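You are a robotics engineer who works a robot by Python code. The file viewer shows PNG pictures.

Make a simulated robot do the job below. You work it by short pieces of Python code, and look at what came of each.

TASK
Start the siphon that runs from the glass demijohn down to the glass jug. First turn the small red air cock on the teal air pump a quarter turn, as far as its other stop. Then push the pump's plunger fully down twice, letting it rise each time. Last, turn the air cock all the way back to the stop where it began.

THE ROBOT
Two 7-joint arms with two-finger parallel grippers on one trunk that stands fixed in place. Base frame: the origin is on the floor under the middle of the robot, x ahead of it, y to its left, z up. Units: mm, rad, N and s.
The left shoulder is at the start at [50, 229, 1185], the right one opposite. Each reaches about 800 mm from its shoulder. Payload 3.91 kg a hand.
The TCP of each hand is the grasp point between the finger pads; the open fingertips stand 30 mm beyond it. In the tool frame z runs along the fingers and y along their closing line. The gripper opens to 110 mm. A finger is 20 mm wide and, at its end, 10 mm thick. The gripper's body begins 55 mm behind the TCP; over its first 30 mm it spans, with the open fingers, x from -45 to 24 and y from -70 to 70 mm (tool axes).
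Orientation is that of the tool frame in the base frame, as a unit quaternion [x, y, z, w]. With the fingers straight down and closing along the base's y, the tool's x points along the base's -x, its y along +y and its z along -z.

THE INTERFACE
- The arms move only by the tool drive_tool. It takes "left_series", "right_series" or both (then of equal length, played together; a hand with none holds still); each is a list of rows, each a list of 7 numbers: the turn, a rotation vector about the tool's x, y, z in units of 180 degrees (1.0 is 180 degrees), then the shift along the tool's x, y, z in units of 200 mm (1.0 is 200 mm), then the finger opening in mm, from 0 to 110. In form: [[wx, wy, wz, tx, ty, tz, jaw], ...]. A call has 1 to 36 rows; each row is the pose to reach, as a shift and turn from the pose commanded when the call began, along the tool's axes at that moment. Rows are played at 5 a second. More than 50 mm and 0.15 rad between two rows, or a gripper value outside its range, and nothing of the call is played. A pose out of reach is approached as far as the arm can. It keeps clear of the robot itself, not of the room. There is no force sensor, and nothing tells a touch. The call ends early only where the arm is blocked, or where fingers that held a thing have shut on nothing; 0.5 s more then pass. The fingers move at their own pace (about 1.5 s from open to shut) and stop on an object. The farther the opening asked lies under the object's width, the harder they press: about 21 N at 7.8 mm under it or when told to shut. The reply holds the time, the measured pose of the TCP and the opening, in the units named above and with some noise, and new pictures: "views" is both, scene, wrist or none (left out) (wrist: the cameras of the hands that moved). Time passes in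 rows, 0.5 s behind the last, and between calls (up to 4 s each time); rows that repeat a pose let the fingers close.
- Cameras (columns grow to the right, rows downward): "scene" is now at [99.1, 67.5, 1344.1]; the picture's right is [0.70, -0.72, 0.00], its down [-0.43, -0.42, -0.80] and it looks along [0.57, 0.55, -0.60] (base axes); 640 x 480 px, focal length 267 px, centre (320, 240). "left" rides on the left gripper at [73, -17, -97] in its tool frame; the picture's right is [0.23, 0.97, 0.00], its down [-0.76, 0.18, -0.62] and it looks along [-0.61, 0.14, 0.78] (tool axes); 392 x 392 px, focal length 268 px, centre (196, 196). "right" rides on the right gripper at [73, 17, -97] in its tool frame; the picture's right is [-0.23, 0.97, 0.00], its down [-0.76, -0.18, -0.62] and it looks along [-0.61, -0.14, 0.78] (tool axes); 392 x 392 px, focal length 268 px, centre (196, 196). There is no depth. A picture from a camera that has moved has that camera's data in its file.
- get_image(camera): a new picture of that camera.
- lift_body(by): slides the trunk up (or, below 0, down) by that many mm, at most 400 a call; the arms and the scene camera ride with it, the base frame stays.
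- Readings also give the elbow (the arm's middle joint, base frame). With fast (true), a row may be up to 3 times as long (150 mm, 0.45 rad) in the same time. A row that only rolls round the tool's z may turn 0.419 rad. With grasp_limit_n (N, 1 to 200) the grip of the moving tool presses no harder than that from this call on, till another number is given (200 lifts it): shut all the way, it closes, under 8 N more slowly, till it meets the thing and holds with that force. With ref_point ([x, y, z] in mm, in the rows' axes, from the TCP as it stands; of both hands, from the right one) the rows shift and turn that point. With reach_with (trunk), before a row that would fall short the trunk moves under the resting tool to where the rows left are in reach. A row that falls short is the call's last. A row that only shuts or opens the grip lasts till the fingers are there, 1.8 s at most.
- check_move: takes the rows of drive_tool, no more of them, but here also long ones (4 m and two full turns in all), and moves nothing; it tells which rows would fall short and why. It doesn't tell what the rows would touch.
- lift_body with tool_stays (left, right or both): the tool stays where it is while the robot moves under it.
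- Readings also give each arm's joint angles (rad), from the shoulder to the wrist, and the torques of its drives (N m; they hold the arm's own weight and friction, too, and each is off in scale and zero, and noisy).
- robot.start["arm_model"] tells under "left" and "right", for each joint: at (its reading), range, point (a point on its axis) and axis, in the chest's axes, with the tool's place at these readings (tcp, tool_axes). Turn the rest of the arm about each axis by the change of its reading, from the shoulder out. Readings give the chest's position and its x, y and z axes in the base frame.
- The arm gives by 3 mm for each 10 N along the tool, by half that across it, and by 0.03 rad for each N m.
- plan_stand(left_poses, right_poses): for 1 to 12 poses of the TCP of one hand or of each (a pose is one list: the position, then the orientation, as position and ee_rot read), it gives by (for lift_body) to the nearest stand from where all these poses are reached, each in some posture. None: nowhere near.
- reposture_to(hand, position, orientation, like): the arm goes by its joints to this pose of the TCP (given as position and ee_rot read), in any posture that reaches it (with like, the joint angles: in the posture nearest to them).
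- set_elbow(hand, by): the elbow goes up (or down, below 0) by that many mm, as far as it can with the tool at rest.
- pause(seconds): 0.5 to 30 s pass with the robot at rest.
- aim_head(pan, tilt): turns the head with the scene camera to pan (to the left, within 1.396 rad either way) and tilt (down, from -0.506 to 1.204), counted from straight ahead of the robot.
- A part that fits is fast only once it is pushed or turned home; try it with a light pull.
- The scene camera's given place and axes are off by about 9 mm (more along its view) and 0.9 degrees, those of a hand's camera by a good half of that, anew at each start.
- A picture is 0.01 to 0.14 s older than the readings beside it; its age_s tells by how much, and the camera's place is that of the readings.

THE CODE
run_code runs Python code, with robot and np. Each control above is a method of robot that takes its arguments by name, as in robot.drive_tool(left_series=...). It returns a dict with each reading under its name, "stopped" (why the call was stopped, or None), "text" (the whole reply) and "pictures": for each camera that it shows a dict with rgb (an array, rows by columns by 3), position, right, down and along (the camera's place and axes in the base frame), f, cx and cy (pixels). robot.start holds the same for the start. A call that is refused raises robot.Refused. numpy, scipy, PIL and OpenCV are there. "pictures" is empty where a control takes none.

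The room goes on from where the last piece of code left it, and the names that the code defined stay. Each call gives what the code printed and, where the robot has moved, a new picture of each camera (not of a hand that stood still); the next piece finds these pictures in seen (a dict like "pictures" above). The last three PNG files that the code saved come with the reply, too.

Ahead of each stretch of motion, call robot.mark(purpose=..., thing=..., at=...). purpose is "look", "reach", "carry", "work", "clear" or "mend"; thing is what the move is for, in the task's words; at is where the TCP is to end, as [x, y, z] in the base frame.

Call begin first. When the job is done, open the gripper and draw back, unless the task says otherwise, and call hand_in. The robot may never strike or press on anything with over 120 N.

Request:
begin()

```text
The code runs in /workdir/runs/start0.
time_s: 0.0
left_position: [342.3, 370.7, 1185.8]
left_ee_rot: [0.0, 1.0, 0.0, 0.0]
left_grip_width: 110.1
left_joint angles: [-0.005, 2.1, 0.316, 1.937, 2.173, -1.635, 0.475]
left_joint torques: [5.61, 8.42, 4.82, -2.78, 0.05, -0.06, -0.05]
left_elbow: [70.6, 495.1, 1346.4]
right_position: [416.6, 20.3, 1206.9]
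right_ee_rot: [0.0, 1.0, 0.001, 0.0]
right_grip_width: 109.9
right_joint angles: [1.932, 0.14, -1.347, 1.41, -1.244, 1.883, -1.782]
right_joint torques: [11.83, 0.99, 4.66, -1.52, 0.05, 0.02, 0.03]
right_elbow: [336.7, -255.1, 1299.3]
trunk travel left (down, up): [-405.0, 98.0]
chest position: [0.5, -0.4, 1184.5]
chest axes: [[1.0, 0.0004, 0.0], [-0.0004, 1.0, 0.0], [0.0, 0.0, 1.0]]
head pan, tilt: [0.768, 0.649]
at 0 s; pictures: scene, right, left
```

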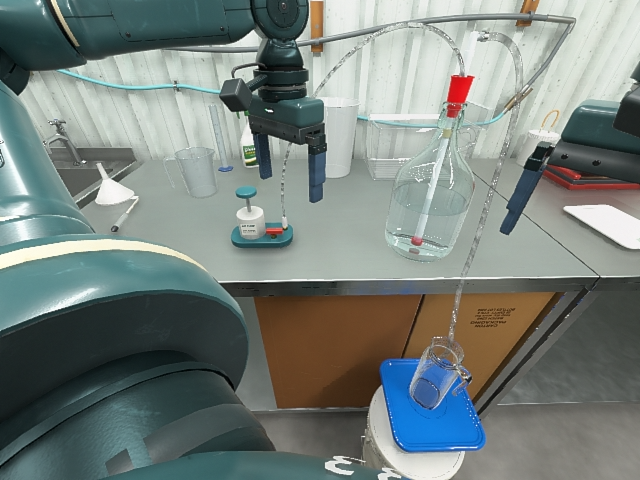

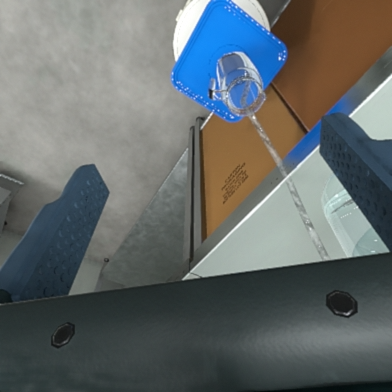

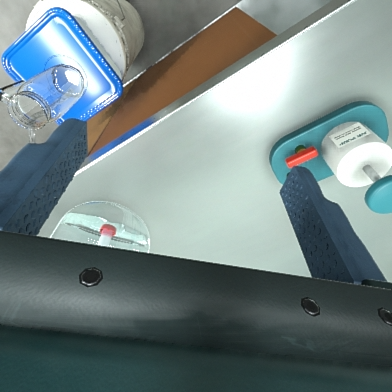

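```python
from PIL import Image
import json
S=robot.start
print(S.keys())
for k,p in S['pictures'].items():
    print(k,{a:(b if a!='rgb' else b.shape) for a,b in p.items()})
print(S['arm_model'])
def crop(p,box,s,name):
    im=Image.fromarray(np.asarray(p['rgb']).astype(np.uint8)).crop(box)
    im=im.resize((im.width*s,im.height*s),Image.BICUBIC); im.save(name)
crop(S['pictures']['scene'],(215,165,315,265),9,'a.png')
crop(S['pictures']['left'],(252,90,392,230),7,'b.png')
```

```text
dict_keys(['stopped', 'text', 'time_s', 'left_position', 'left_ee_rot', 'left_grip_width', 'left_joint angles', 'left_joint torques', 'left_elbow', 'right_position', 'right_ee_rot', 'right_grip_width', 'right_joint angles', 'right_joint torques', 'right_elbow', 'trunk travel left (down, up)', 'chest position', 'chest axes', 'head pan, tilt', 'pictures', 'arm_model'])
scene {'position': array([  99.1,   67.5, 1344.1]), 'right': array([ 0.6955, -0.7185,  0.    ]), 'down': array([-0.434 , -0.4201, -0.7969]), 'along': array([ 0.5726,  0.5543, -0.6041]), 'f': 267.1, 'cx': 320.0, 'cy': 240.0, 'age_s': 0.082, 'rgb': (480, 640, 3)}
right {'position': array([ 342.3,   37.5, 1304.3]), 'right': array([0.224 , 0.9746, 0.0017]), 'down': array([ 0.7618, -0.1761,  0.6234]), 'along': array([ 0.6078, -0.1383, -0.7819]), 'f': 268.5, 'cx': 196.0, 'cy': 196.0, 'age_s': 0.094, 'rgb': (392, 392, 3)}
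left {'position': array([ 269.3,  354.8, 1284.4]), 'right': array([-2.293e-01,  9.734e-01, -3.000e-04]), 'down': array([0.7609, 0.1795, 0.6236]), 'along': array([ 0.6071,  0.1428, -0.7817]), 'f': 268.5, 'cx': 196.0, 'cy': 196.0, 'age_s': 0.093, 'rgb': (392, 392, 3)}
{'left': {'at': [-0.00524, 2.09876, 0.3159, 1.93801, 2.17224, -1.63572, 0.47525], 'range': [[-1.15192, 2.96706], [-0.40143, 2.56563], [-2.56563, 2.56563], [0.03491, 2.51327], [-2.86234, 2.86234], [-2.00713, 2.00713], [-3.00197, 3.00197]], 'point': [[50.0, 164.6, 0.0], [50.0, 229.0, 0.0], [50.2, 309.3, 46.9], [69.9, 493.7, 161.4], [161.9, 464.9, 179.0], [343.0, 371.8, 192.2], [343.0, 371.8, 137.2]], 'axis': [[0.0, -1.0, 0.0], [1.0, 0.0, -0.0053], [-0.0027, -0.8638, -0.5038], [0.3063, 0.4789, -0.8227], [-0.8875, 0.4562, -0.0648], [-0.4572, -0.8894, -0.0001], [0.0, -0.0001, 1.0]], 'slides': [False, False, False, False, False, False, False], 'tcp': [343.0, 371.8, 2.2], 'tool_axes': [[-1.0, -0.0004, 0.0], [-0.0004, 1.0, 0.0001], [0.0, 0.0001, -1.0]]}, 'right': {'at': [1.93225, 0.14032, -1.34809, 1.40953, -1.24529, 1.88269, -1.78163], 'range': [[-1.15192, 2.96706], [-0.40143, 2.56563], [-2.56563, 2.56563], [0.03491, 2.51327], [-2.86234, 2.86234], [-2.00713, 2.00713], [-3.00197, 3.00197]], 'point': [[50.0, -164.6, 0.0], [50.0, -229.0, 0.0], [136.1, -242.0, 32.6], [338.1, -253.0, 113.6], [375.2, -169.6, 149.3], [415.5, 20.3, 212.1], [415.5, 20.4, 157.1]], 'axis': [[0.0, -1.0, 0.0], [0.3536, 0.0, -0.9354], [0.9262, -0.1399, 0.3501], [-0.3738, -0.2187, 0.9014], [0.1976, 0.9307, 0.3078], [-0.9782, 0.2078, -0.0004], [0.0006, 0.0009, -1.0]], 'slides': [False, False, False, False, False, False, False], 'tcp': [415.6, 20.5, 22.1], 'tool_axes': [[-1.0, -0.0016, -0.0006], [-0.0016, 1.0, 0.0009], [0.0006, 0.0009, -1.0]]}}
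at 0 s; pictures: a.png, b.png
```

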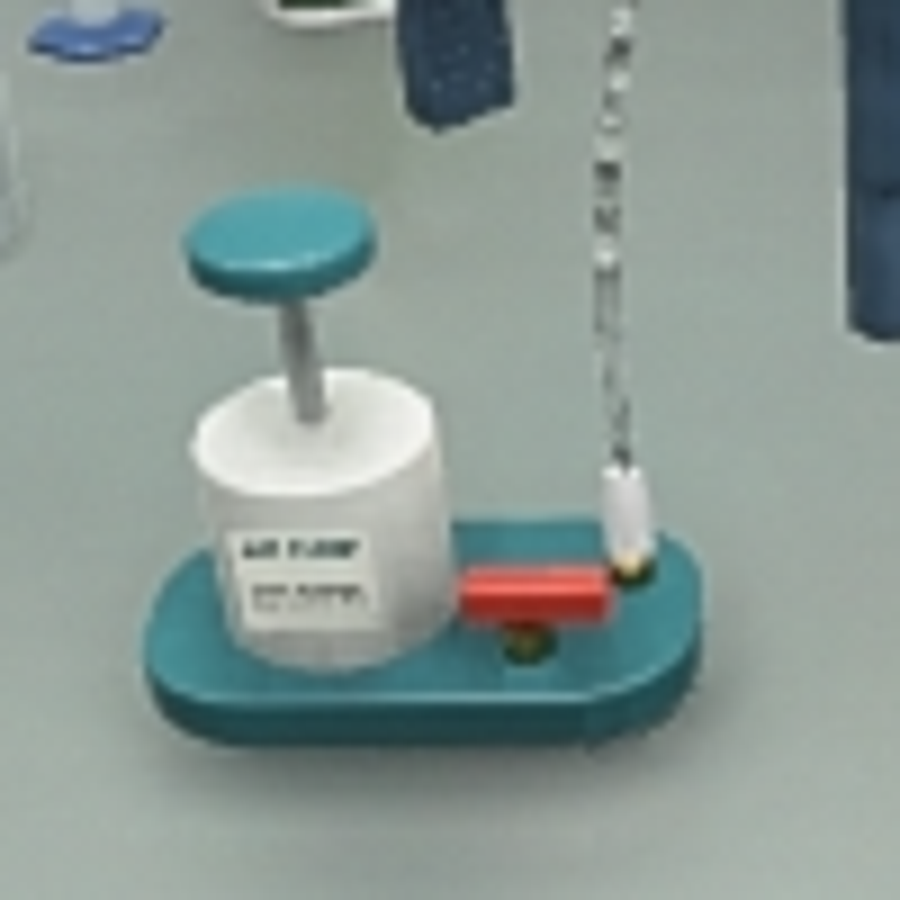

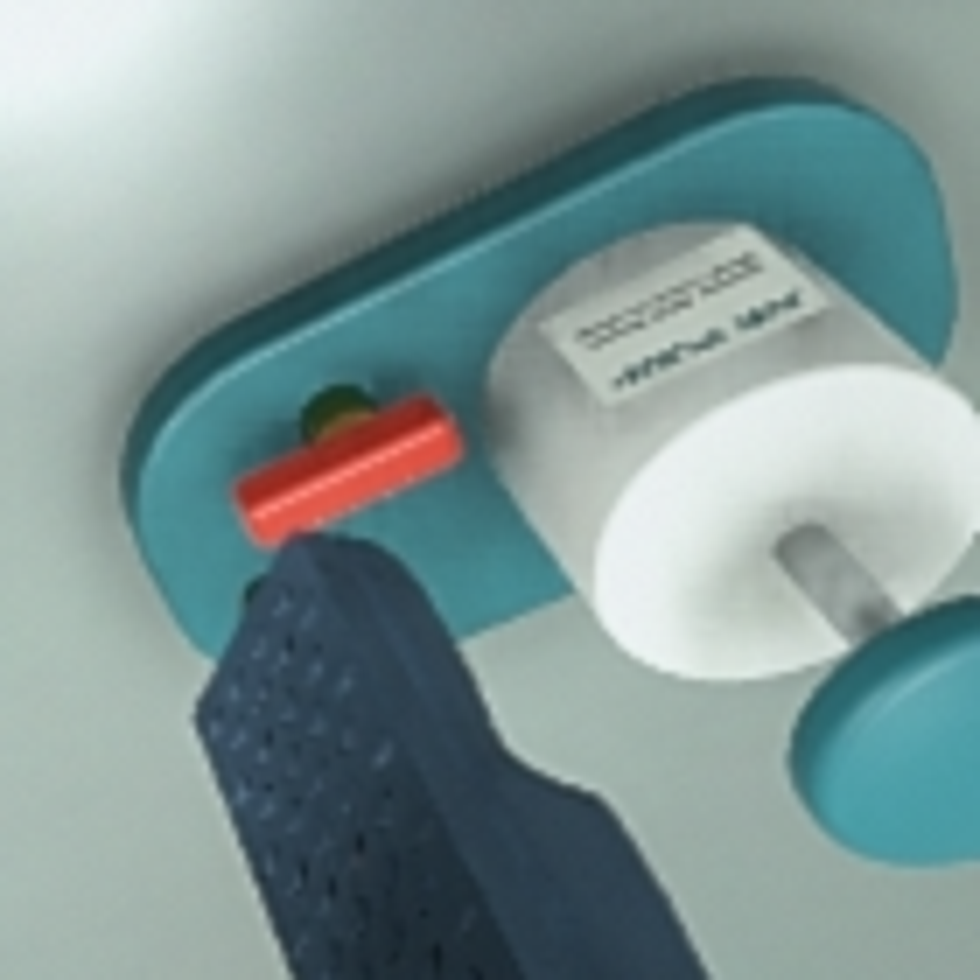

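```python
np.set_printoptions(precision=1,suppress=True)
def ray(p,u,v):
    d=np.array(p['along'])+np.array(p['right'])*(u-p['cx'])/p['f']+np.array(p['down'])*(v-p['cy'])/p['f']
    return np.array(p['position'],float),d/np.linalg.norm(d)
def tri(*rs):
    A=np.zeros((3,3));b=np.zeros(3)
    for o,d in rs:
        M=np.eye(3)-np.outer(d,d);A+=M;b+=M@o
    x=np.linalg.solve(A,b)
    return x,[round(float(np.linalg.norm(np.cross(x-o,d))),1) for o,d in rs]
def onz(r,z):
    o,d=r;return o+d*(z-o[2])/d[2]
def proj(p,X):
    v=np.array(X)-p['position'];z=v@p['along']
    return np.array([p['cx']+p['f']*(v@p['right'])/z,p['cy']+p['f']*(v@p['down'])/z])
ps=S['pictures']['scene'];pl=S['pictures']['left']
sc=lambda u,v:ray(ps,215+u/9,165+v/9)
lf=lambda u,v:ray(pl,252+u/7,90+v/7)
for n,a,b in [('cock top',(538,580),(358,485)),('cock end near cyl',(463,580),(455,437)),('cock far end',(610,580),(260,532)),('cock foot',(528,642),(340,418)),('rod base',(312,415),(805,545)),('knob top',(280,230),(935,752)),('label TL',(226,531),(828,312)),('label TR',(368,533),(605,405)),('label BL',(246,628),(750,225)),('label BR',(380,625),(543,322))]:
    print(n,*tri(sc(*a),lf(*b)))
ims=[robot.get_image(camera='left')['pictures']['left'] for i in range(8)]
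av=np.mean([i['rgb'] for i in ims],0)
im=Image.fromarray(av.astype(np.uint8)).crop((320,112,380,160)).resize((960,768),Image.LANCZOS).rotate(180-23);im.save('a.png')
crop(ps,(160,0,560,300),3,'b.png')
```

```text
cock top [432.5 556.2 940. ] [0.3, 0.3]
cock end near cyl [416.1 569.4 941.9] [0.8, 0.8]
cock far end [448.  541.5 939.5] [0.6, 0.6]
cock foot [426.7 555.9 920.8] [0.8, 0.8]
rod base [406.3 622.4 979.7] [0.2, 0.2]
knob top [ 406.3  615.  1042.3] [3.2, 3.2]
label TL [367.1 610.1 963.5] [1.1, 1.1]
label TR [393.8 579.8 964.1] [0.6, 0.6]
label BL [364.9 608.5 931.3] [0.1, 0.1]
label BR [391.8 578.7 933.5] [0.6, 0.6]
at 0 s; pictures: a.png, b.png
```

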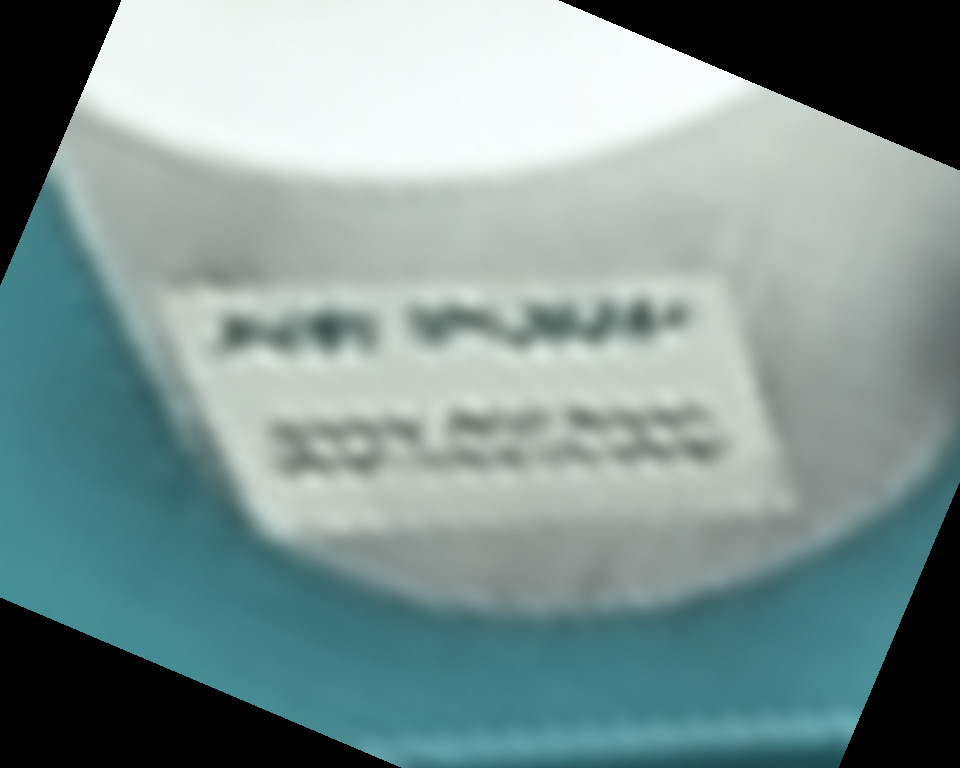

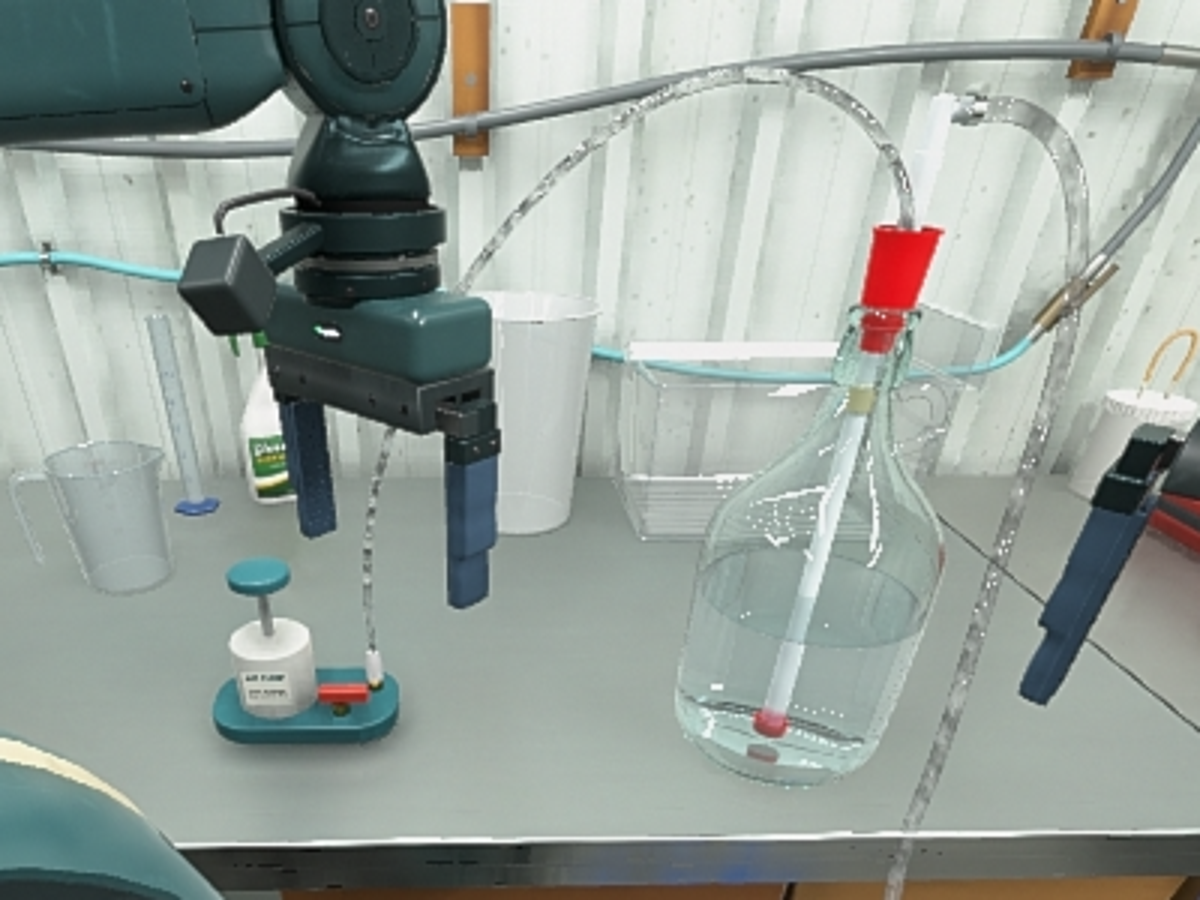

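```python
from scipy.spatial.transform import Rotation as Rot, Slerp
C=np.array([431,556,940.])
print('base front edge',onz(sc(240,698),920),onz(sc(585,693),920),onz(lf(260,348),920),onz(lf(720,120),920))
e=onz(lf(260,348),920)-onz(lf(720,120),920);print(np.degrees(np.arctan2(e[1],e[0])))
e=onz(lf(245,508),940)-onz(lf(445,410),940);print('bar',np.degrees(np.arctan2(e[1],e[0])),np.linalg.norm(e))
a0=np.radians(-47);U=np.array([np.cos(a0),np.sin(a0),0]);W=np.array([0,0,1.]);V=np.cross(W,U)
uv=lambda X:np.array([(X-C)@U,(X-C)@V,X[2]])
barb=onz(sc(630,572),920);print('barb',barb,uv(barb))
print('cyl',uv(np.array([406,622,980])))
tip,err=tri(ray(ps,417,241),ray(pl,108,231));print('cane tip',tip,err,uv(tip))
print('counter edge',onz(ray(ps,260,282),900),onz(ray(ps,560,277),900),onz(ray(pl,320,20),900),onz(ray(pl,100,163),900))
dj=onz(ray(ps,418,243),900);print('demijohn',dj,uv(dj))
# hose in vertical plane barb->cap
o,d=ray(ps,462,76); t=((dj-o)@V)/(d@V);cap=o+d*t;print('cap',cap,uv(cap))
n=np.cross(cap-barb,W);n/=np.linalg.norm(n)
for u_,v_ in [(373,650),(367,600),(368,550),(376,490),(390,435),(465,290),(540,190),(640,110),(750,75),(860,120)]:
    o,d=ray(ps,160+u_/3,v_/3);X=o+d*((barb-o)@n)/(d@n);print(X,uv(X))
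def Rtool(az,lean,side=0):
    # az: azimuth (deg, in pump frame) toward which the hand leans; camera on the upper side
    a=np.radians(az);L=U*np.cos(a)+V*np.sin(a);t=np.radians(lean)
    z=-L*np.sin(t)-W*np.cos(t);x=-L*np.cos(t)+W*np.sin(t);y=np.cross(z,x)
    return Rot.from_rotvec(L*np.radians(side))*Rot.from_matrix(np.c_[x,y,z])
def rows_from(P0,R0,poses):
    return [list((R0.inv()*R).as_rotvec()/np.pi)+list(R0.inv().apply(np.array(P)-P0)/200)+[float(j)] for P,R,j in poses]
P0=np.array(S['left_position']);R0=Rot.from_quat(S['left_ee_rot'])
for lean in (35,45,55):
    poses=[]
    for az,back in [(0,100),(0,0),(-30,0),(-60,0),(-92,0)]:
        R=Rtool(az,lean);poses.append((C-[0,0,5]-R.apply([0,0,22+back]),R,30))
    print(lean,robot.check_move(left_series=rows_from(P0,R0,poses))['text'])
```

```text
base front edge [351.8 595.1 920. ] [422.5 525.4 920. ] [416.3 531.6 920. ] [350.3 597.9 920. ]
-45.11961378738116
bar -43.77618821156508 43.06488012230946
barb [471.2 563.4 920. ] [ 22.   34.4 920. ]
cyl [-65.3  26.7 980. ]
cane tip [682.1 274.1 914.4] [0.0, 0.0] [377.5  -8.6 914.4]
counter edge [311.1 463.  900. ] [806.1 -25.4 900. ] [270.1 508.1 900. ] [536.1 253.  900. ]
demijohn [695.2 274.7 900. ] [386.    1.4 900. ]
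cap [ 691.7  278.4 1287.8] [ 380.8    1.4 1287.8]
[472.  562.4 959.1] [ 23.3  34.3 959.1]
[ 471.3  563.2 1009.7] [  22.2   34.4 1009.7]
[ 474.3  559.4 1056.4] [  27.1   34.  1056.4]
[ 480.9  550.8 1107.9] [  37.9   33.  1107.9]
[ 489.6  539.6 1151.1] [  52.    31.7 1151.1]
[ 525.   493.8 1249.3] [ 109.6   26.4 1249.3]
[ 554.2  456.1 1305.7] [ 157.1   22.  1305.7]
[ 589.   411.1 1345.3] [ 213.8   16.8 1345.3]
[ 625.7  363.7 1361.1] [ 273.4   11.3 1361.1]
[ 666.1  311.5 1340.7] [ 339.2    5.2 1340.7]
35 every row is in reach
45 left hand would fall short: row 1, 2 (row 1: joint 1, 2 at its end (1 is at the shoulder); short by 5.0 mm and 0.017 rad; another posture of the arm reaches the last pose; with reach_with the robot looks for a place from which the rows are in reach)
55 left hand would fall short: row 1, 2, 3 (row 1: joint 1, 2 at its end (1 is at the shoulder); short by 40.0 mm and 0.192 rad; another posture of the arm reaches the last pose; with reach_with the robot looks for a place from which the rows are in reach)
at 0 s; pictures: scene
```

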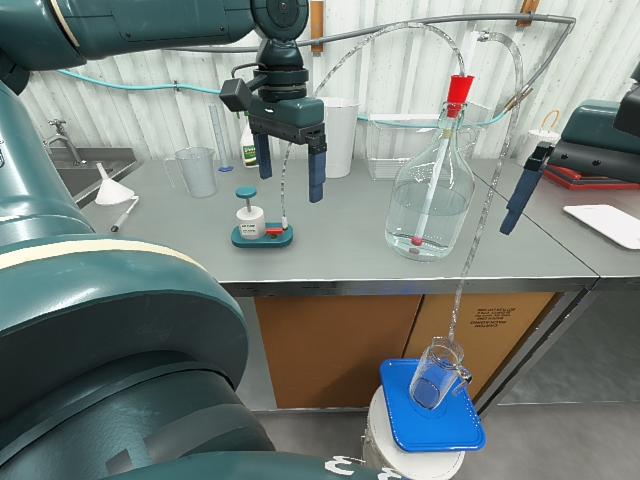

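```python
from PIL import ImageDraw
import itertools
a0=np.radians(-45);U=np.array([np.cos(a0),np.sin(a0),0]);V=np.cross(W,U)
def boxes(j):
    h=j/2
    B=[((-45,24),(-70,70),(-85,-55)),((-45,30),(-62,62),(-120,-85)),((-40,40),(-40,40),(-230,-120)),((58,108),(-42,4),(-135,-85))]
    for s in (1,-1):
        B.append(((-10,10),tuple(sorted((s*h,s*(h+10)))),(0,30)))
        B.append(((-13,13),tuple(sorted((s*h,s*(h+15)))),(-55,0)))
    return B
def drawb(p,P,R,j,box,s,name):
    im=Image.fromarray(np.asarray(p['rgb']).astype(np.uint8)).crop(box);im=im.resize((im.width*s,im.height*s),Image.BICUBIC);d=ImageDraw.Draw(im)
    for b in boxes(j):
        cs=list(itertools.product(*b))
        for c1,c2 in itertools.combinations(cs,2):
            if sum(x!=y for x,y in zip(c1,c2))==1:
                q=[(proj(p,P+R.apply(c))-box[:2])*s for c in (c1,c2)]
                d.line([tuple(q[0]),tuple(q[1])],fill=(255,255,0))
    im.save(name)
drawb(ps,P0,R0,110,(200,0,360,220),5,'a.png')
crop(ps,(200,0,360,220),5,'b.png')
drawb(pl,P0,R0,110,(0,0,392,392),3,'c.png')
```

```text
at 0 s; pictures: a.png, b.png, c.png
```

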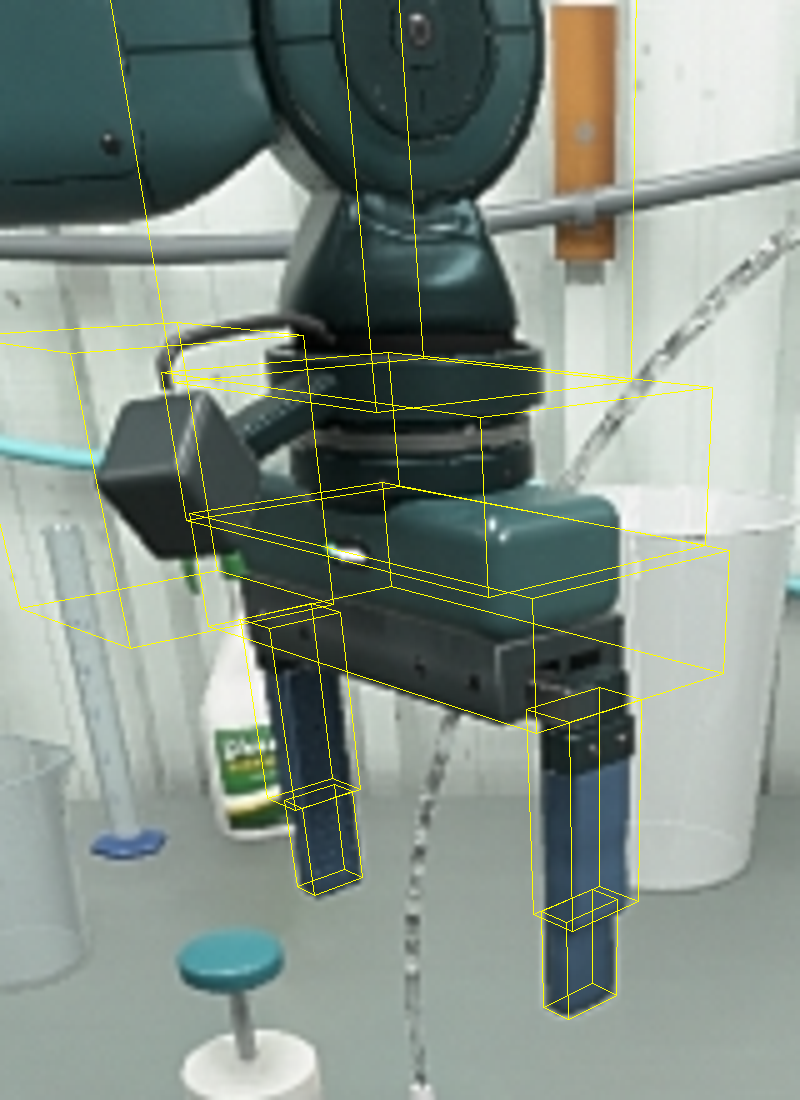

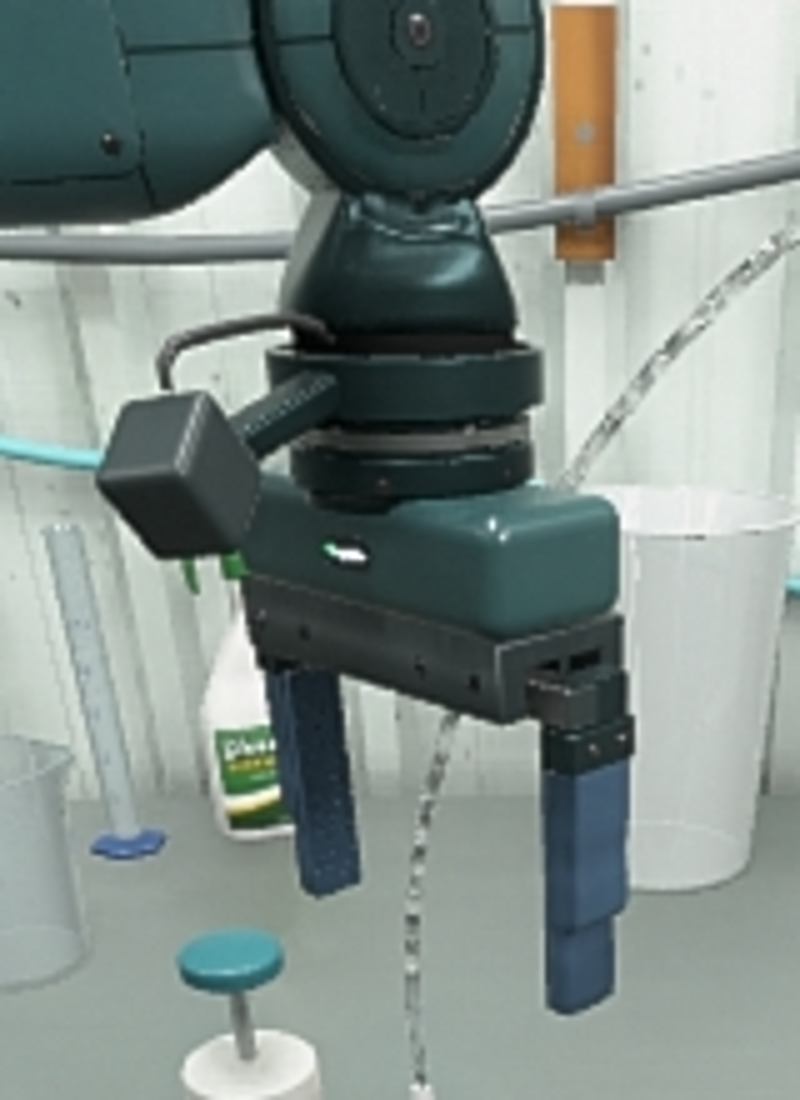

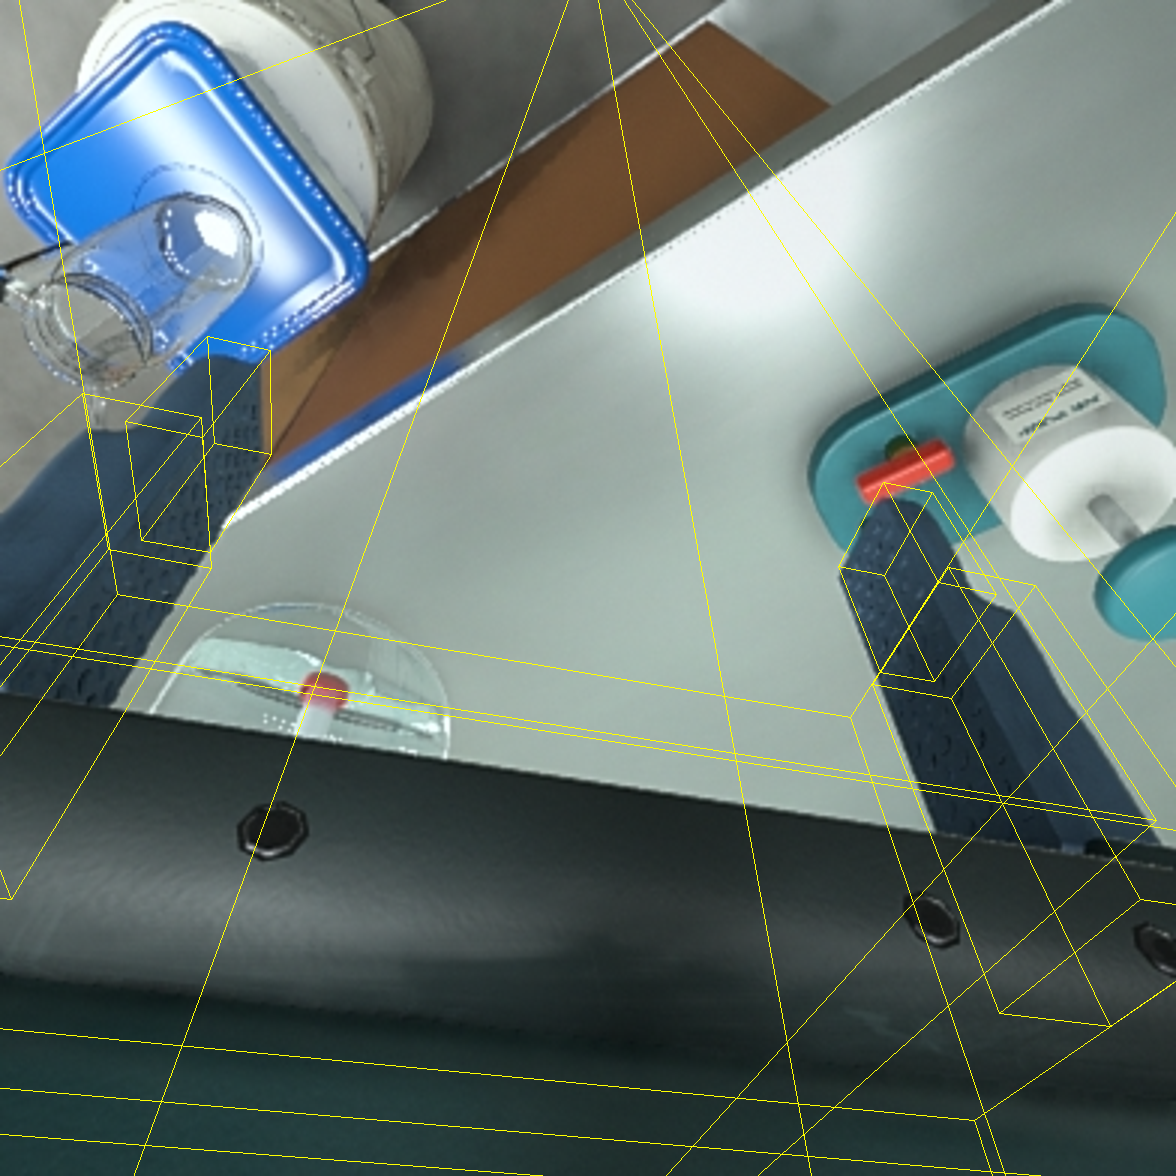

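```python
def boxes(j):
    h=j/2
    B=[((-45,24),(-60,60),(-100,-55)),((-36,36),(-36,36),(-230,-100)),((58,100),(-38,2),(-130,-85))]
    for s in (1,-1):
        B.append(((-10,10),tuple(sorted((s*h,s*(h+10)))),(0,30)))
        B.append(((-12,12),tuple(sorted((s*h,s*(h+15)))),(-55,3)))
    return B
def cylpts(u,v,r,z0,z1,n=40,m=5):
    a=np.linspace(0,2*np.pi,n,endpoint=False)
    return np.array([[u+r*np.cos(t),v+r*np.sin(t),z] for t in a for z in np.linspace(z0,z1,m)])
def w(p): p=np.atleast_2d(p);return np.array([C[0],C[1],0])+p[:,:1]*U+p[:,1:2]*V+p[:,2:3]*W
hz=np.linspace(920,1345,90)
hose=np.c_[np.interp(hz,[920,1010,1056,1108,1151,1249,1305,1345],[23,23,28,39,53,110,157,214]),np.interp(hz,[920,1151,1345],[34,30,15]),hz]
OB={'hose':(w(hose),5),'cyl':(w(cylpts(-65,26,38,920,980)),0),'knob':(w(cylpts(-65,26,28,1028,1044)),0)}
def clear(P,R,j):
    out={}
    for k,(pts,r) in OB.items():
        q=R.inv().apply(pts-P);m=1e9
        for b in boxes(j):
            b=np.array(b);d=np.maximum(b[:,0]-q,q-b[:,1]);s=np.linalg.norm(np.maximum(d,0),axis=1)+np.minimum(d.max(1),0);m=min(m,s.min())
        out[k]=round(m-r,1)
    return out
def Rg(xaz,lu,lv):
    # tool x azimuth when upright (pump frame); lean lu toward +u, then lv toward -v
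    a=np.radians(xaz);x=U*np.cos(a)+V*np.sin(a);z=-W
    R=Rot.from_matrix(np.c_[x,np.cross(z,x),z])
    Ru=Rot.from_rotvec(V*np.radians(lu));Rv=Rot.from_rotvec(U*np.radians(lv))
    return Rv*Ru*R if xaz in (0,180) else Ru*Rv*R
G=C-[0,0,6]
for dirn in (-1,1):
  for xaz in (0,180,90,-90):
    res=[]
    for lu in range(-40,61,10):
      for lv in range(0,51,10):
        side=lv if xaz in(0,180) else abs(lu)
        if side>30: continue
        R=Rg(xaz,lu,lv);m={}
        for t in (0,22,45,68,92):
            Rt=Rot.from_rotvec(W*np.radians(dirn*t))*R
            c=clear(G-Rt.apply([0,0,23]),Rt,22 if xaz in(0,180) else 50)
            m={k:min(m.get(k,1e9),c[k]) for k in c}
        res.append((min(m.values()),lu,lv,m))
    res.sort(key=lambda r:-r[0]);print(dirn,xaz)
    for r in res[:7]:print('   ',r[1:3],{k:float(v) for k,v in r[3].items()})
```

```text
-1 0
    (50, 30) {'hose': 7.9, 'cyl': 8.7, 'knob': 37.7}
    (40, 30) {'hose': 9.7, 'cyl': 6.4, 'knob': 23.4}
    (60, 30) {'hose': 6.0, 'cyl': 10.0, 'knob': 52.9}
    (60, 20) {'hose': 4.1, 'cyl': 8.7, 'knob': 51.7}
    (60, 10) {'hose': 3.1, 'cyl': 8.1, 'knob': 48.3}
    (60, 0) {'hose': 2.3, 'cyl': 9.2, 'knob': 44.1}
    (50, 0) {'hose': 1.9, 'cyl': 8.7, 'knob': 28.6}
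-1 180
    (50, 30) {'hose': 7.9, 'cyl': 8.7, 'knob': 20.6}
    (60, 30) {'hose': 6.0, 'cyl': 10.0, 'knob': 40.9}
    (50, 20) {'hose': 5.6, 'cyl': 9.1, 'knob': 22.9}
    (40, 30) {'hose': 9.7, 'cyl': 6.4, 'knob': 4.1}
    (60, 20) {'hose': 4.1, 'cyl': 8.7, 'knob': 41.7}
    (50, 10) {'hose': 3.8, 'cyl': 8.3, 'knob': 28.7}
    (40, 10) {'hose': 3.2, 'cyl': 8.1, 'knob': 14.8}
-1 90
    (30, 0) {'hose': -3.2, 'cyl': -0.0, 'knob': -2.3}
    (30, 10) {'hose': -0.1, 'cyl': -0.0, 'knob': -9.8}
    (20, 0) {'hose': -12.3, 'cyl': -0.3, 'knob': -6.9}
    (20, 40) {'hose': 5.0, 'cyl': -10.6, 'knob': -12.8}
    (10, 0) {'hose': -12.3, 'cyl': -3.3, 'knob': -13.0}
    (10, 40) {'hose': 4.9, 'cyl': -10.8, 'knob': -13.7}
    (30, 20) {'hose': -3.9, 'cyl': -0.0, 'knob': -16.3}
-1 -90
    (30, 10) {'hose': -3.2, 'cyl': -0.0, 'knob': 1.8}
    (20, 10) {'hose': -3.4, 'cyl': -0.6, 'knob': -3.3}
    (30, 20) {'hose': 5.3, 'cyl': -0.0, 'knob': -8.4}
    (10, 10) {'hose': -10.1, 'cyl': -4.6, 'knob': -11.9}
    (0, 50) {'hose': 5.2, 'cyl': -10.0, 'knob': -14.8}
    (30, 30) {'hose': 5.4, 'cyl': -3.2, 'knob': -15.2}
    (20, 50) {'hose': 5.3, 'cyl': -11.1, 'knob': -15.6}
1 0
    (0, 30) {'hose': -4.3, 'cyl': 9.2, 'knob': -2.1}
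    (60, 0) {'hose': -8.8, 'cyl': -1.8, 'knob': 8.5}
    (-10, 30) {'hose': 0.5, 'cyl': 8.4, 'knob': -9.0}
    (50, 0) {'hose': -9.7, 'cyl': -1.8, 'knob': -6.9}
    (60, 10) {'hose': -10.6, 'cyl': 2.5, 'knob': 3.8}
    (50, 30) {'hose': -10.8, 'cyl': 6.4, 'knob': 21.6}
    (60, 20) {'hose': -11.7, 'cyl': 4.0, 'knob': 10.2}
1 180
    (-10, 30) {'hose': -3.9, 'cyl': 8.4, 'knob': 1.9}
    (-10, 20) {'hose': -4.2, 'cyl': 8.1, 'knob': -3.3}
    (-20, 30) {'hose': 10.9, 'cyl': 6.9, 'knob': -7.6}
    (60, 0) {'hose': -8.8, 'cyl': -1.8, 'knob': 29.4}
    (40, 20) {'hose': -9.5, 'cyl': 5.0, 'knob': 6.2}
    (50, 30) {'hose': -10.0, 'cyl': 6.4, 'knob': 21.7}
    (60, 10) {'hose': -10.6, 'cyl': 2.5, 'knob': 23.0}
1 90
    (-30, 40) {'hose': -2.3, 'cyl': -1.0, 'knob': 5.9}
    (-20, 30) {'hose': -4.4, 'cyl': -1.3, 'knob': -3.6}
    (-30, 50) {'hose': -4.7, 'cyl': -1.0, 'knob': 22.6}
    (-20, 20) {'hose': -4.4, 'cyl': -5.4, 'knob': -1.9}
    (-20, 40) {'hose': -6.0, 'cyl': 0.5, 'knob': 9.1}
    (-20, 50) {'hose': -6.9, 'cyl': 0.5, 'knob': 24.9}
    (-20, 10) {'hose': -4.4, 'cyl': -5.7, 'knob': -7.8}
1 -90
    (-30, 30) {'hose': 0.2, 'cyl': -1.6, 'knob': 9.2}
    (-30, 40) {'hose': -2.3, 'cyl': -1.0, 'knob': 24.9}
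    (-20, 30) {'hose': -4.4, 'cyl': -1.3, 'knob': 8.1}
    (-30, 50) {'hose': -4.7, 'cyl': -1.0, 'knob': 39.2}
    (-20, 40) {'hose': -6.0, 'cyl': 0.5, 'knob': 23.7}
    (-20, 50) {'hose': -6.9, 'cyl': 0.5, 'knob': 38.0}
    (-30, 20) {'hose': -0.1, 'cyl': -6.5, 'knob': -8.3}
at 0 s; pictures: none, as the robot has not moved
```

```python
Rz=lambda d:Rot.from_rotvec(W*np.radians(d))
for lu,lv in [(40,10),(43,12),(45,15),(50,15)]:
    R=Rg(180,lu,lv);poses=[]
    poses.append((w([30,-70,1015])[0],Slerp([0,1],Rot.concatenate([R0,R]))(0.7),30))
    for t,back in [(0,40),(0,0),(3,0),(-30,0),(-60,0),(-93,0),(-90,60)]:
        Rt=Rz(t)*R;poses.append((G-Rt.apply([0,0,23+back]),Rt,30))
    Rp=Rg(90,0,10)
    poses+= [(w([-65,20,1090])[0],Rp,0),(w([-65,20,1020])[0],Rp,0)]
    print(lu,lv,robot.check_move(left_series=rows_from(P0,R0,poses))['text'])
    print('  ',robot.plan_stand(left_poses=[list(p)+list(r.as_quat()) for p,r,j in poses])['text'])
def camat(P,R):
    return dict(position=P+R.apply([73,-17,-97]),right=R.apply([.23,.97,0]),down=R.apply([-.76,.18,-.62]),along=R.apply([-.61,.14,.78]),f=268.5,cx=196,cy=196)
R=Rg(180,43,12)
for fr,p in [(0.5,[20,-80,1020]),(0.6,[25,-70,1005]),(0.7,[30,-70,1015]),(0.8,[30,-60,1000]),(1,[40,-60,1000])]:
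    c=camat(w(p)[0],Slerp([0,1],Rot.concatenate([R0,R]))(fr))
    print(fr,uv(c['position']),[proj(c,X) for X in ([367,610,963],[394,580,964],[365,608,931],C,barb,[406,620,1042])])
```

```text
40 10 every row is in reach
   by: 0.0
43 12 every row is in reach
   by: 0.0
45 15 every row is in reach
   by: 0.0
50 15 left hand would fall short: row 4 (row 4: joint 1, 2 at its end (1 is at the shoulder); short by 3.0 mm and 0.052 rad; another posture of the arm reaches the last pose; with reach_with the robot looks for a place from which the rows are in reach)
   by: 0.0
0.5 [   3.  -128.5 1131.3] [array([341.5,  97.4]), array([303.6, 143.9]), array([310. ,  94.5]), array([259.6, 188. ]), array([258.8, 218. ]), array([470.7, 179.5])]
0.6 [  13.6 -116.3 1117.9] [array([340.7,  74. ]), array([305.4, 127.5]), array([305.2,  77.6]), array([261.9, 182. ]), array([263.7, 216.1]), array([504.3, 140. ])]
0.7 [  24.4 -114.6 1129. ] [array([317.9,  65.6]), array([290.8, 117.3]), array([286.3,  73.4]), array([255.9, 174. ]), array([261.5, 208.7]), array([469.7, 105.5])]
0.8 [  30.5 -103.2 1114.7] [array([307.6,  48.4]), array([284.6, 105.1]), array([274.3,  62.7]), array([253.1, 171.1]), array([262.7, 209.2]), array([485.5,  64.5])]
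1 [  52.8 -101.7 1114.6] [array([276.6,  35.1]), array([266.5,  88.5]), array([248.3,  57.2]), array([249.1, 159.2]), array([265.7, 198.1]), array([442.7,   5. ])]
at 0 s; pictures: scene
```

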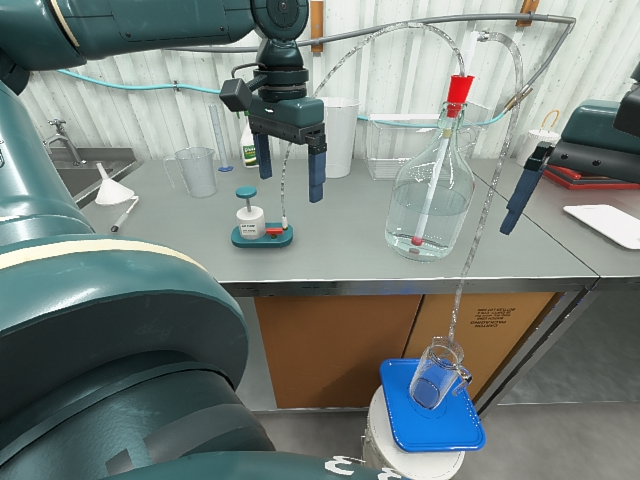

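```python
cur=dict(P=P0.copy(),R=R0,j=110.)
def play(poses,**kw):
    r=robot.drive_tool(left_series=rows_from(cur['P'],cur['R'],poses),**kw)
    P,R,j=poses[-1];cur.update(P=np.array(P,float),R=R,j=j)
    Pm=np.array(r['left_position']);Rm=Rot.from_quat(r['left_ee_rot'])
    print('stopped',r['stopped'],'t',r['time_s'],'pos',Pm,'err',Pm-P,'rot err',np.degrees((Rm*R.inv()).as_rotvec()),'grip',r['left_grip_width'])
    print(' q',r['left_joint angles'],'tau',r['left_joint torques'],'chest',r['chest position'])
    return r
def seg(A,B,n,ease=True):
    sl=Slerp([0,1],Rot.concatenate([A[1],B[1]]));out=[]
    for i in range(1,n+1):
        s=i/n
        if ease:s=0.4*s+0.6*(3*s*s-2*s**3)
        s=min(s,1)
        out.append((A[0]+(B[0]-A[0])*s,sl(s),A[2]+(B[2]-A[2])*s))
    return out
now=lambda:(cur['P'],cur['R'],cur['j'])
RG=Rg(180,43,12)
A=(w([28,-72,1010])[0],Slerp([0,1],Rot.concatenate([R0,RG]))(0.6),30)
path=seg(now(),A,9)
print(clear(*A))
robot.mark(purpose='reach',thing='small red air cock',at=list(A[0]))
r=play(path)
```

```text
{'hose': np.float64(41.7), 'cyl': np.float64(63.3), 'knob': np.float64(76.3)}
stopped None t 2.3 pos [ 401.1  487.5 1009. ] err [ 1.2  2.2 -1. ] rot err [0.1 0.2 0.1] grip 30.3
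 q [-0.731, 2.244, 0.281, 1.609, 1.841, -1.449, -0.082] tau [10.28, 6.35, 3.62, -1.95, -0.28, -0.39, 0.03] chest [0.5, -0.4, 1184.5]
at 2 s; pictures: scene, left
```

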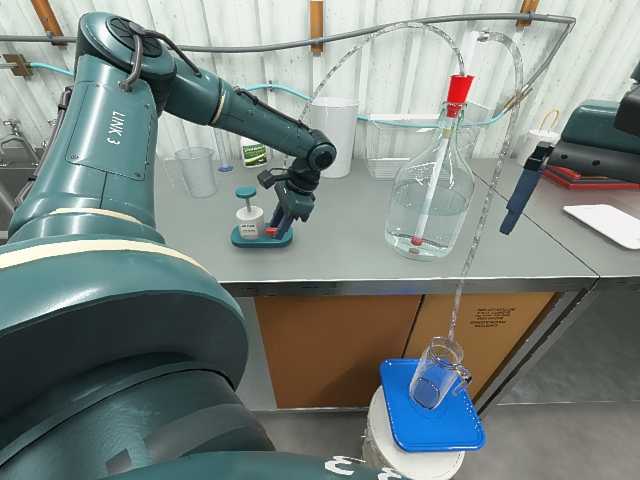

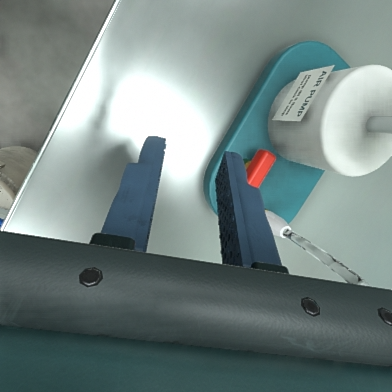

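```python
import cv2
def avg(cam,n=8):
    ims=[robot.get_image(camera=cam)['pictures'][cam] for i in range(n)]
    p=dict(ims[-1])
    for k in ('rgb','position','right','down','along'):p[k]=np.mean([i[k] for i in ims],0)
    return p
p1=avg('left',16)
crop(p1,(192,30,392,290),5,'a.png')
src=np.float32([[334.5,65],[300.5,121],[272,120.5],[301,73]])-0.5
dst=np.float32([[100,100],[900,100],[900,700],[100,700]])
H=cv2.getPerspectiveTransform(src,dst)
o=cv2.warpPerspective(p1['rgb'].astype(np.float32),H,(1000,800),flags=cv2.INTER_LANCZOS4)
Image.fromarray(np.clip((o-60)*1.6,0,255).astype(np.uint8)).resize((600,480)).save('b.png')
print(p1['position'])
```

```text
[ 361.8  463.  1124.4]
at 2 s; pictures: a.png, b.png
```

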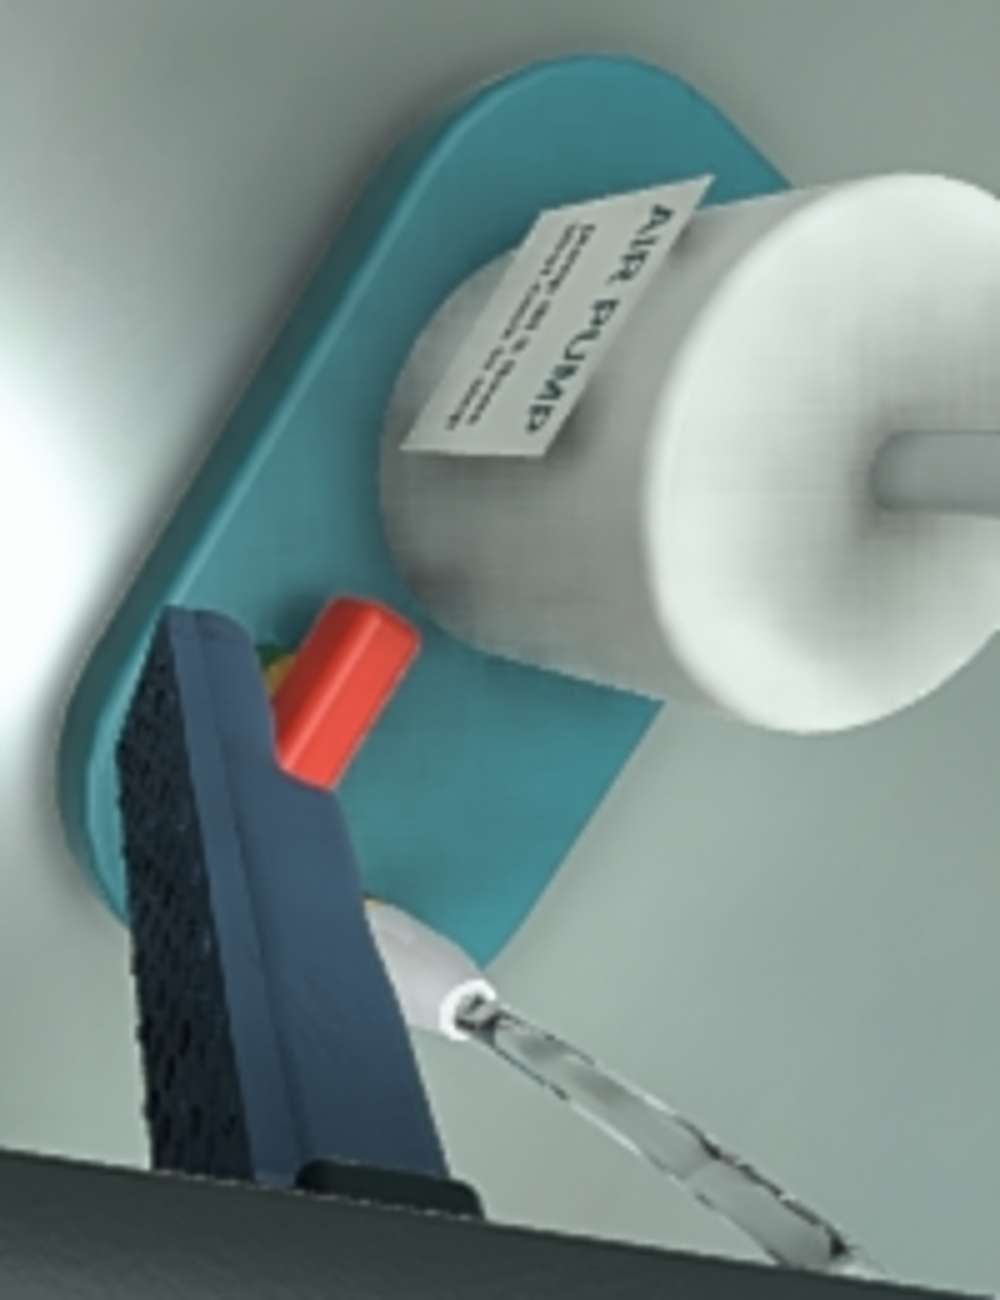

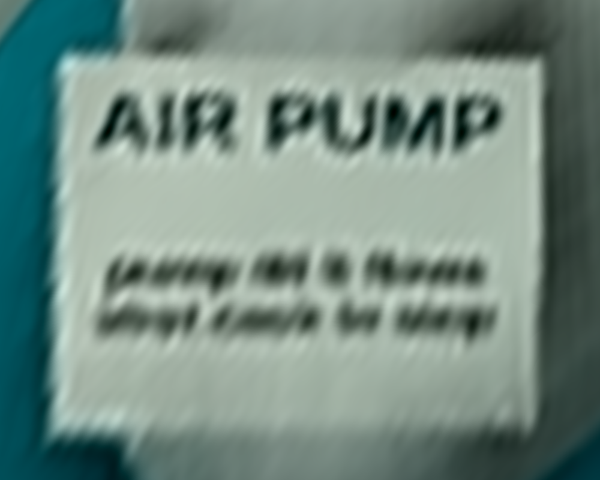

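```python
l1=lambda u,v:ray(p1,192+u/5,30+v/5)
for n,a,b,c in [('label TL',(226,531),(828,312),(713,175)),('label TR',(368,533),(605,405),(543,456)),('label BL',(246,628),(750,225),(541,212)),('label BR',(380,625),(543,322),(402,449)),('rod',(312,415),(805,545),(902,470)),('bar end top',(463,578),(455,437),(400,622))]:
    x,e=tri(lf(*b),l1(*c));x2,e2=tri(sc(*a),lf(*b),l1(*c));print(n,uv(x),e,uv(x2),e2)
x,e=tri(sc(624,470),l1(468,1010));print('barb top',uv(x),e)
def linedist(r,rs):
    best=min(((tri(r,q)) for q in rs),key=lambda t:t[1][0]);return best
hs=np.array([(373,650),(367,600),(368,550),(376,490),(390,435)],float)
hr=[ray(ps,160+np.interp(t,range(5),hs[:,0])/3,np.interp(t,range(5),hs[:,1])/3) for t in np.linspace(0,4,200)]
for q in [(600,1100),(700,1170),(810,1255)]:
    x,e=linedist(l1(*q),hr);print('hose',uv(x),e)
def overlay(p,box,s,name,curves):
    im=Image.fromarray(np.asarray(p['rgb']).astype(np.uint8)).crop(box);im=im.resize((im.width*s,im.height*s),Image.BICUBIC);d=ImageDraw.Draw(im)
    for c in curves:
        d.line([tuple((proj(p,X)-box[:2])*s) for X in c],fill=(255,255,0))
    im.save(name)
def circ(u,v,r,z):
    a=np.linspace(0,2*np.pi,41);return w(np.c_[u+r*np.cos(a),v+r*np.sin(a),z+0*a])
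def barc(u,v,L,Wd,z0,z1,ang=0):
    out=[];cs=list(itertools.product((-L/2,L/2),(-Wd/2,Wd/2),(z0,z1)))
    for c1,c2 in itertools.combinations(cs,2):
        if sum(x!=y for x,y in zip(c1,c2))==1: out.append(w(Rz(ang).apply([c1,c2])+[u,v,0]))
    return out
cv=barc(0,0,44,10,927,940)+[circ(-64,27,36,980),circ(-64,27,36,918),circ(0,0,7,918),circ(23,34,7,955)]
overlay(p1,(192,30,392,290),5,'a.png',cv);overlay(pl,(252,90,392,230),7,'b.png',cv+[circ(-64,27,28,1040)]);overlay(ps,(215,165,315,265),9,'c.png',cv+[circ(-64,27,28,1040)])
```

```text
label TL [-78.5 -15.5 974.2] [0.3, 0.3] [-82.6 -10.3 966.5] [0.9, 1.7, 0.8]
label TR [-42.2 -10.5 966.1] [0.3, 0.3] [-43.3  -8.9 963.7] [0.7, 0.7, 0.2]
label BL [-82.8 -11.4 933.3] [0.4, 0.4] [-83.4 -10.7 932.1] [0.2, 0.4, 0.4]
label BR [-43.8  -8.7 929.1] [0.4, 0.4] [-43.4 -10.9 932.7] [1.1, 0.1, 1.0]
rod [-63.2  26.6 983.1] [0.2, 0.2] [-64.6  29.4 980. ] [0.2, 0.4, 0.5]
bar end top [-19.5   1.7 938.3] [0.2, 0.2] [-19.4  -1.4 942.7] [1.2, 0.3, 0.9]
barb top [ 25.9  36.6 956.7] [2.2, 2.2]
hose [  26.3   14.7 1008.7] [0.1, 0.1]
hose [  26.4   15.7 1023.5] [0.1, 0.1]
hose [  27.5   18.  1037. ] [0.1, 0.1]
at 2 s; pictures: a.png, b.png, c.png
```

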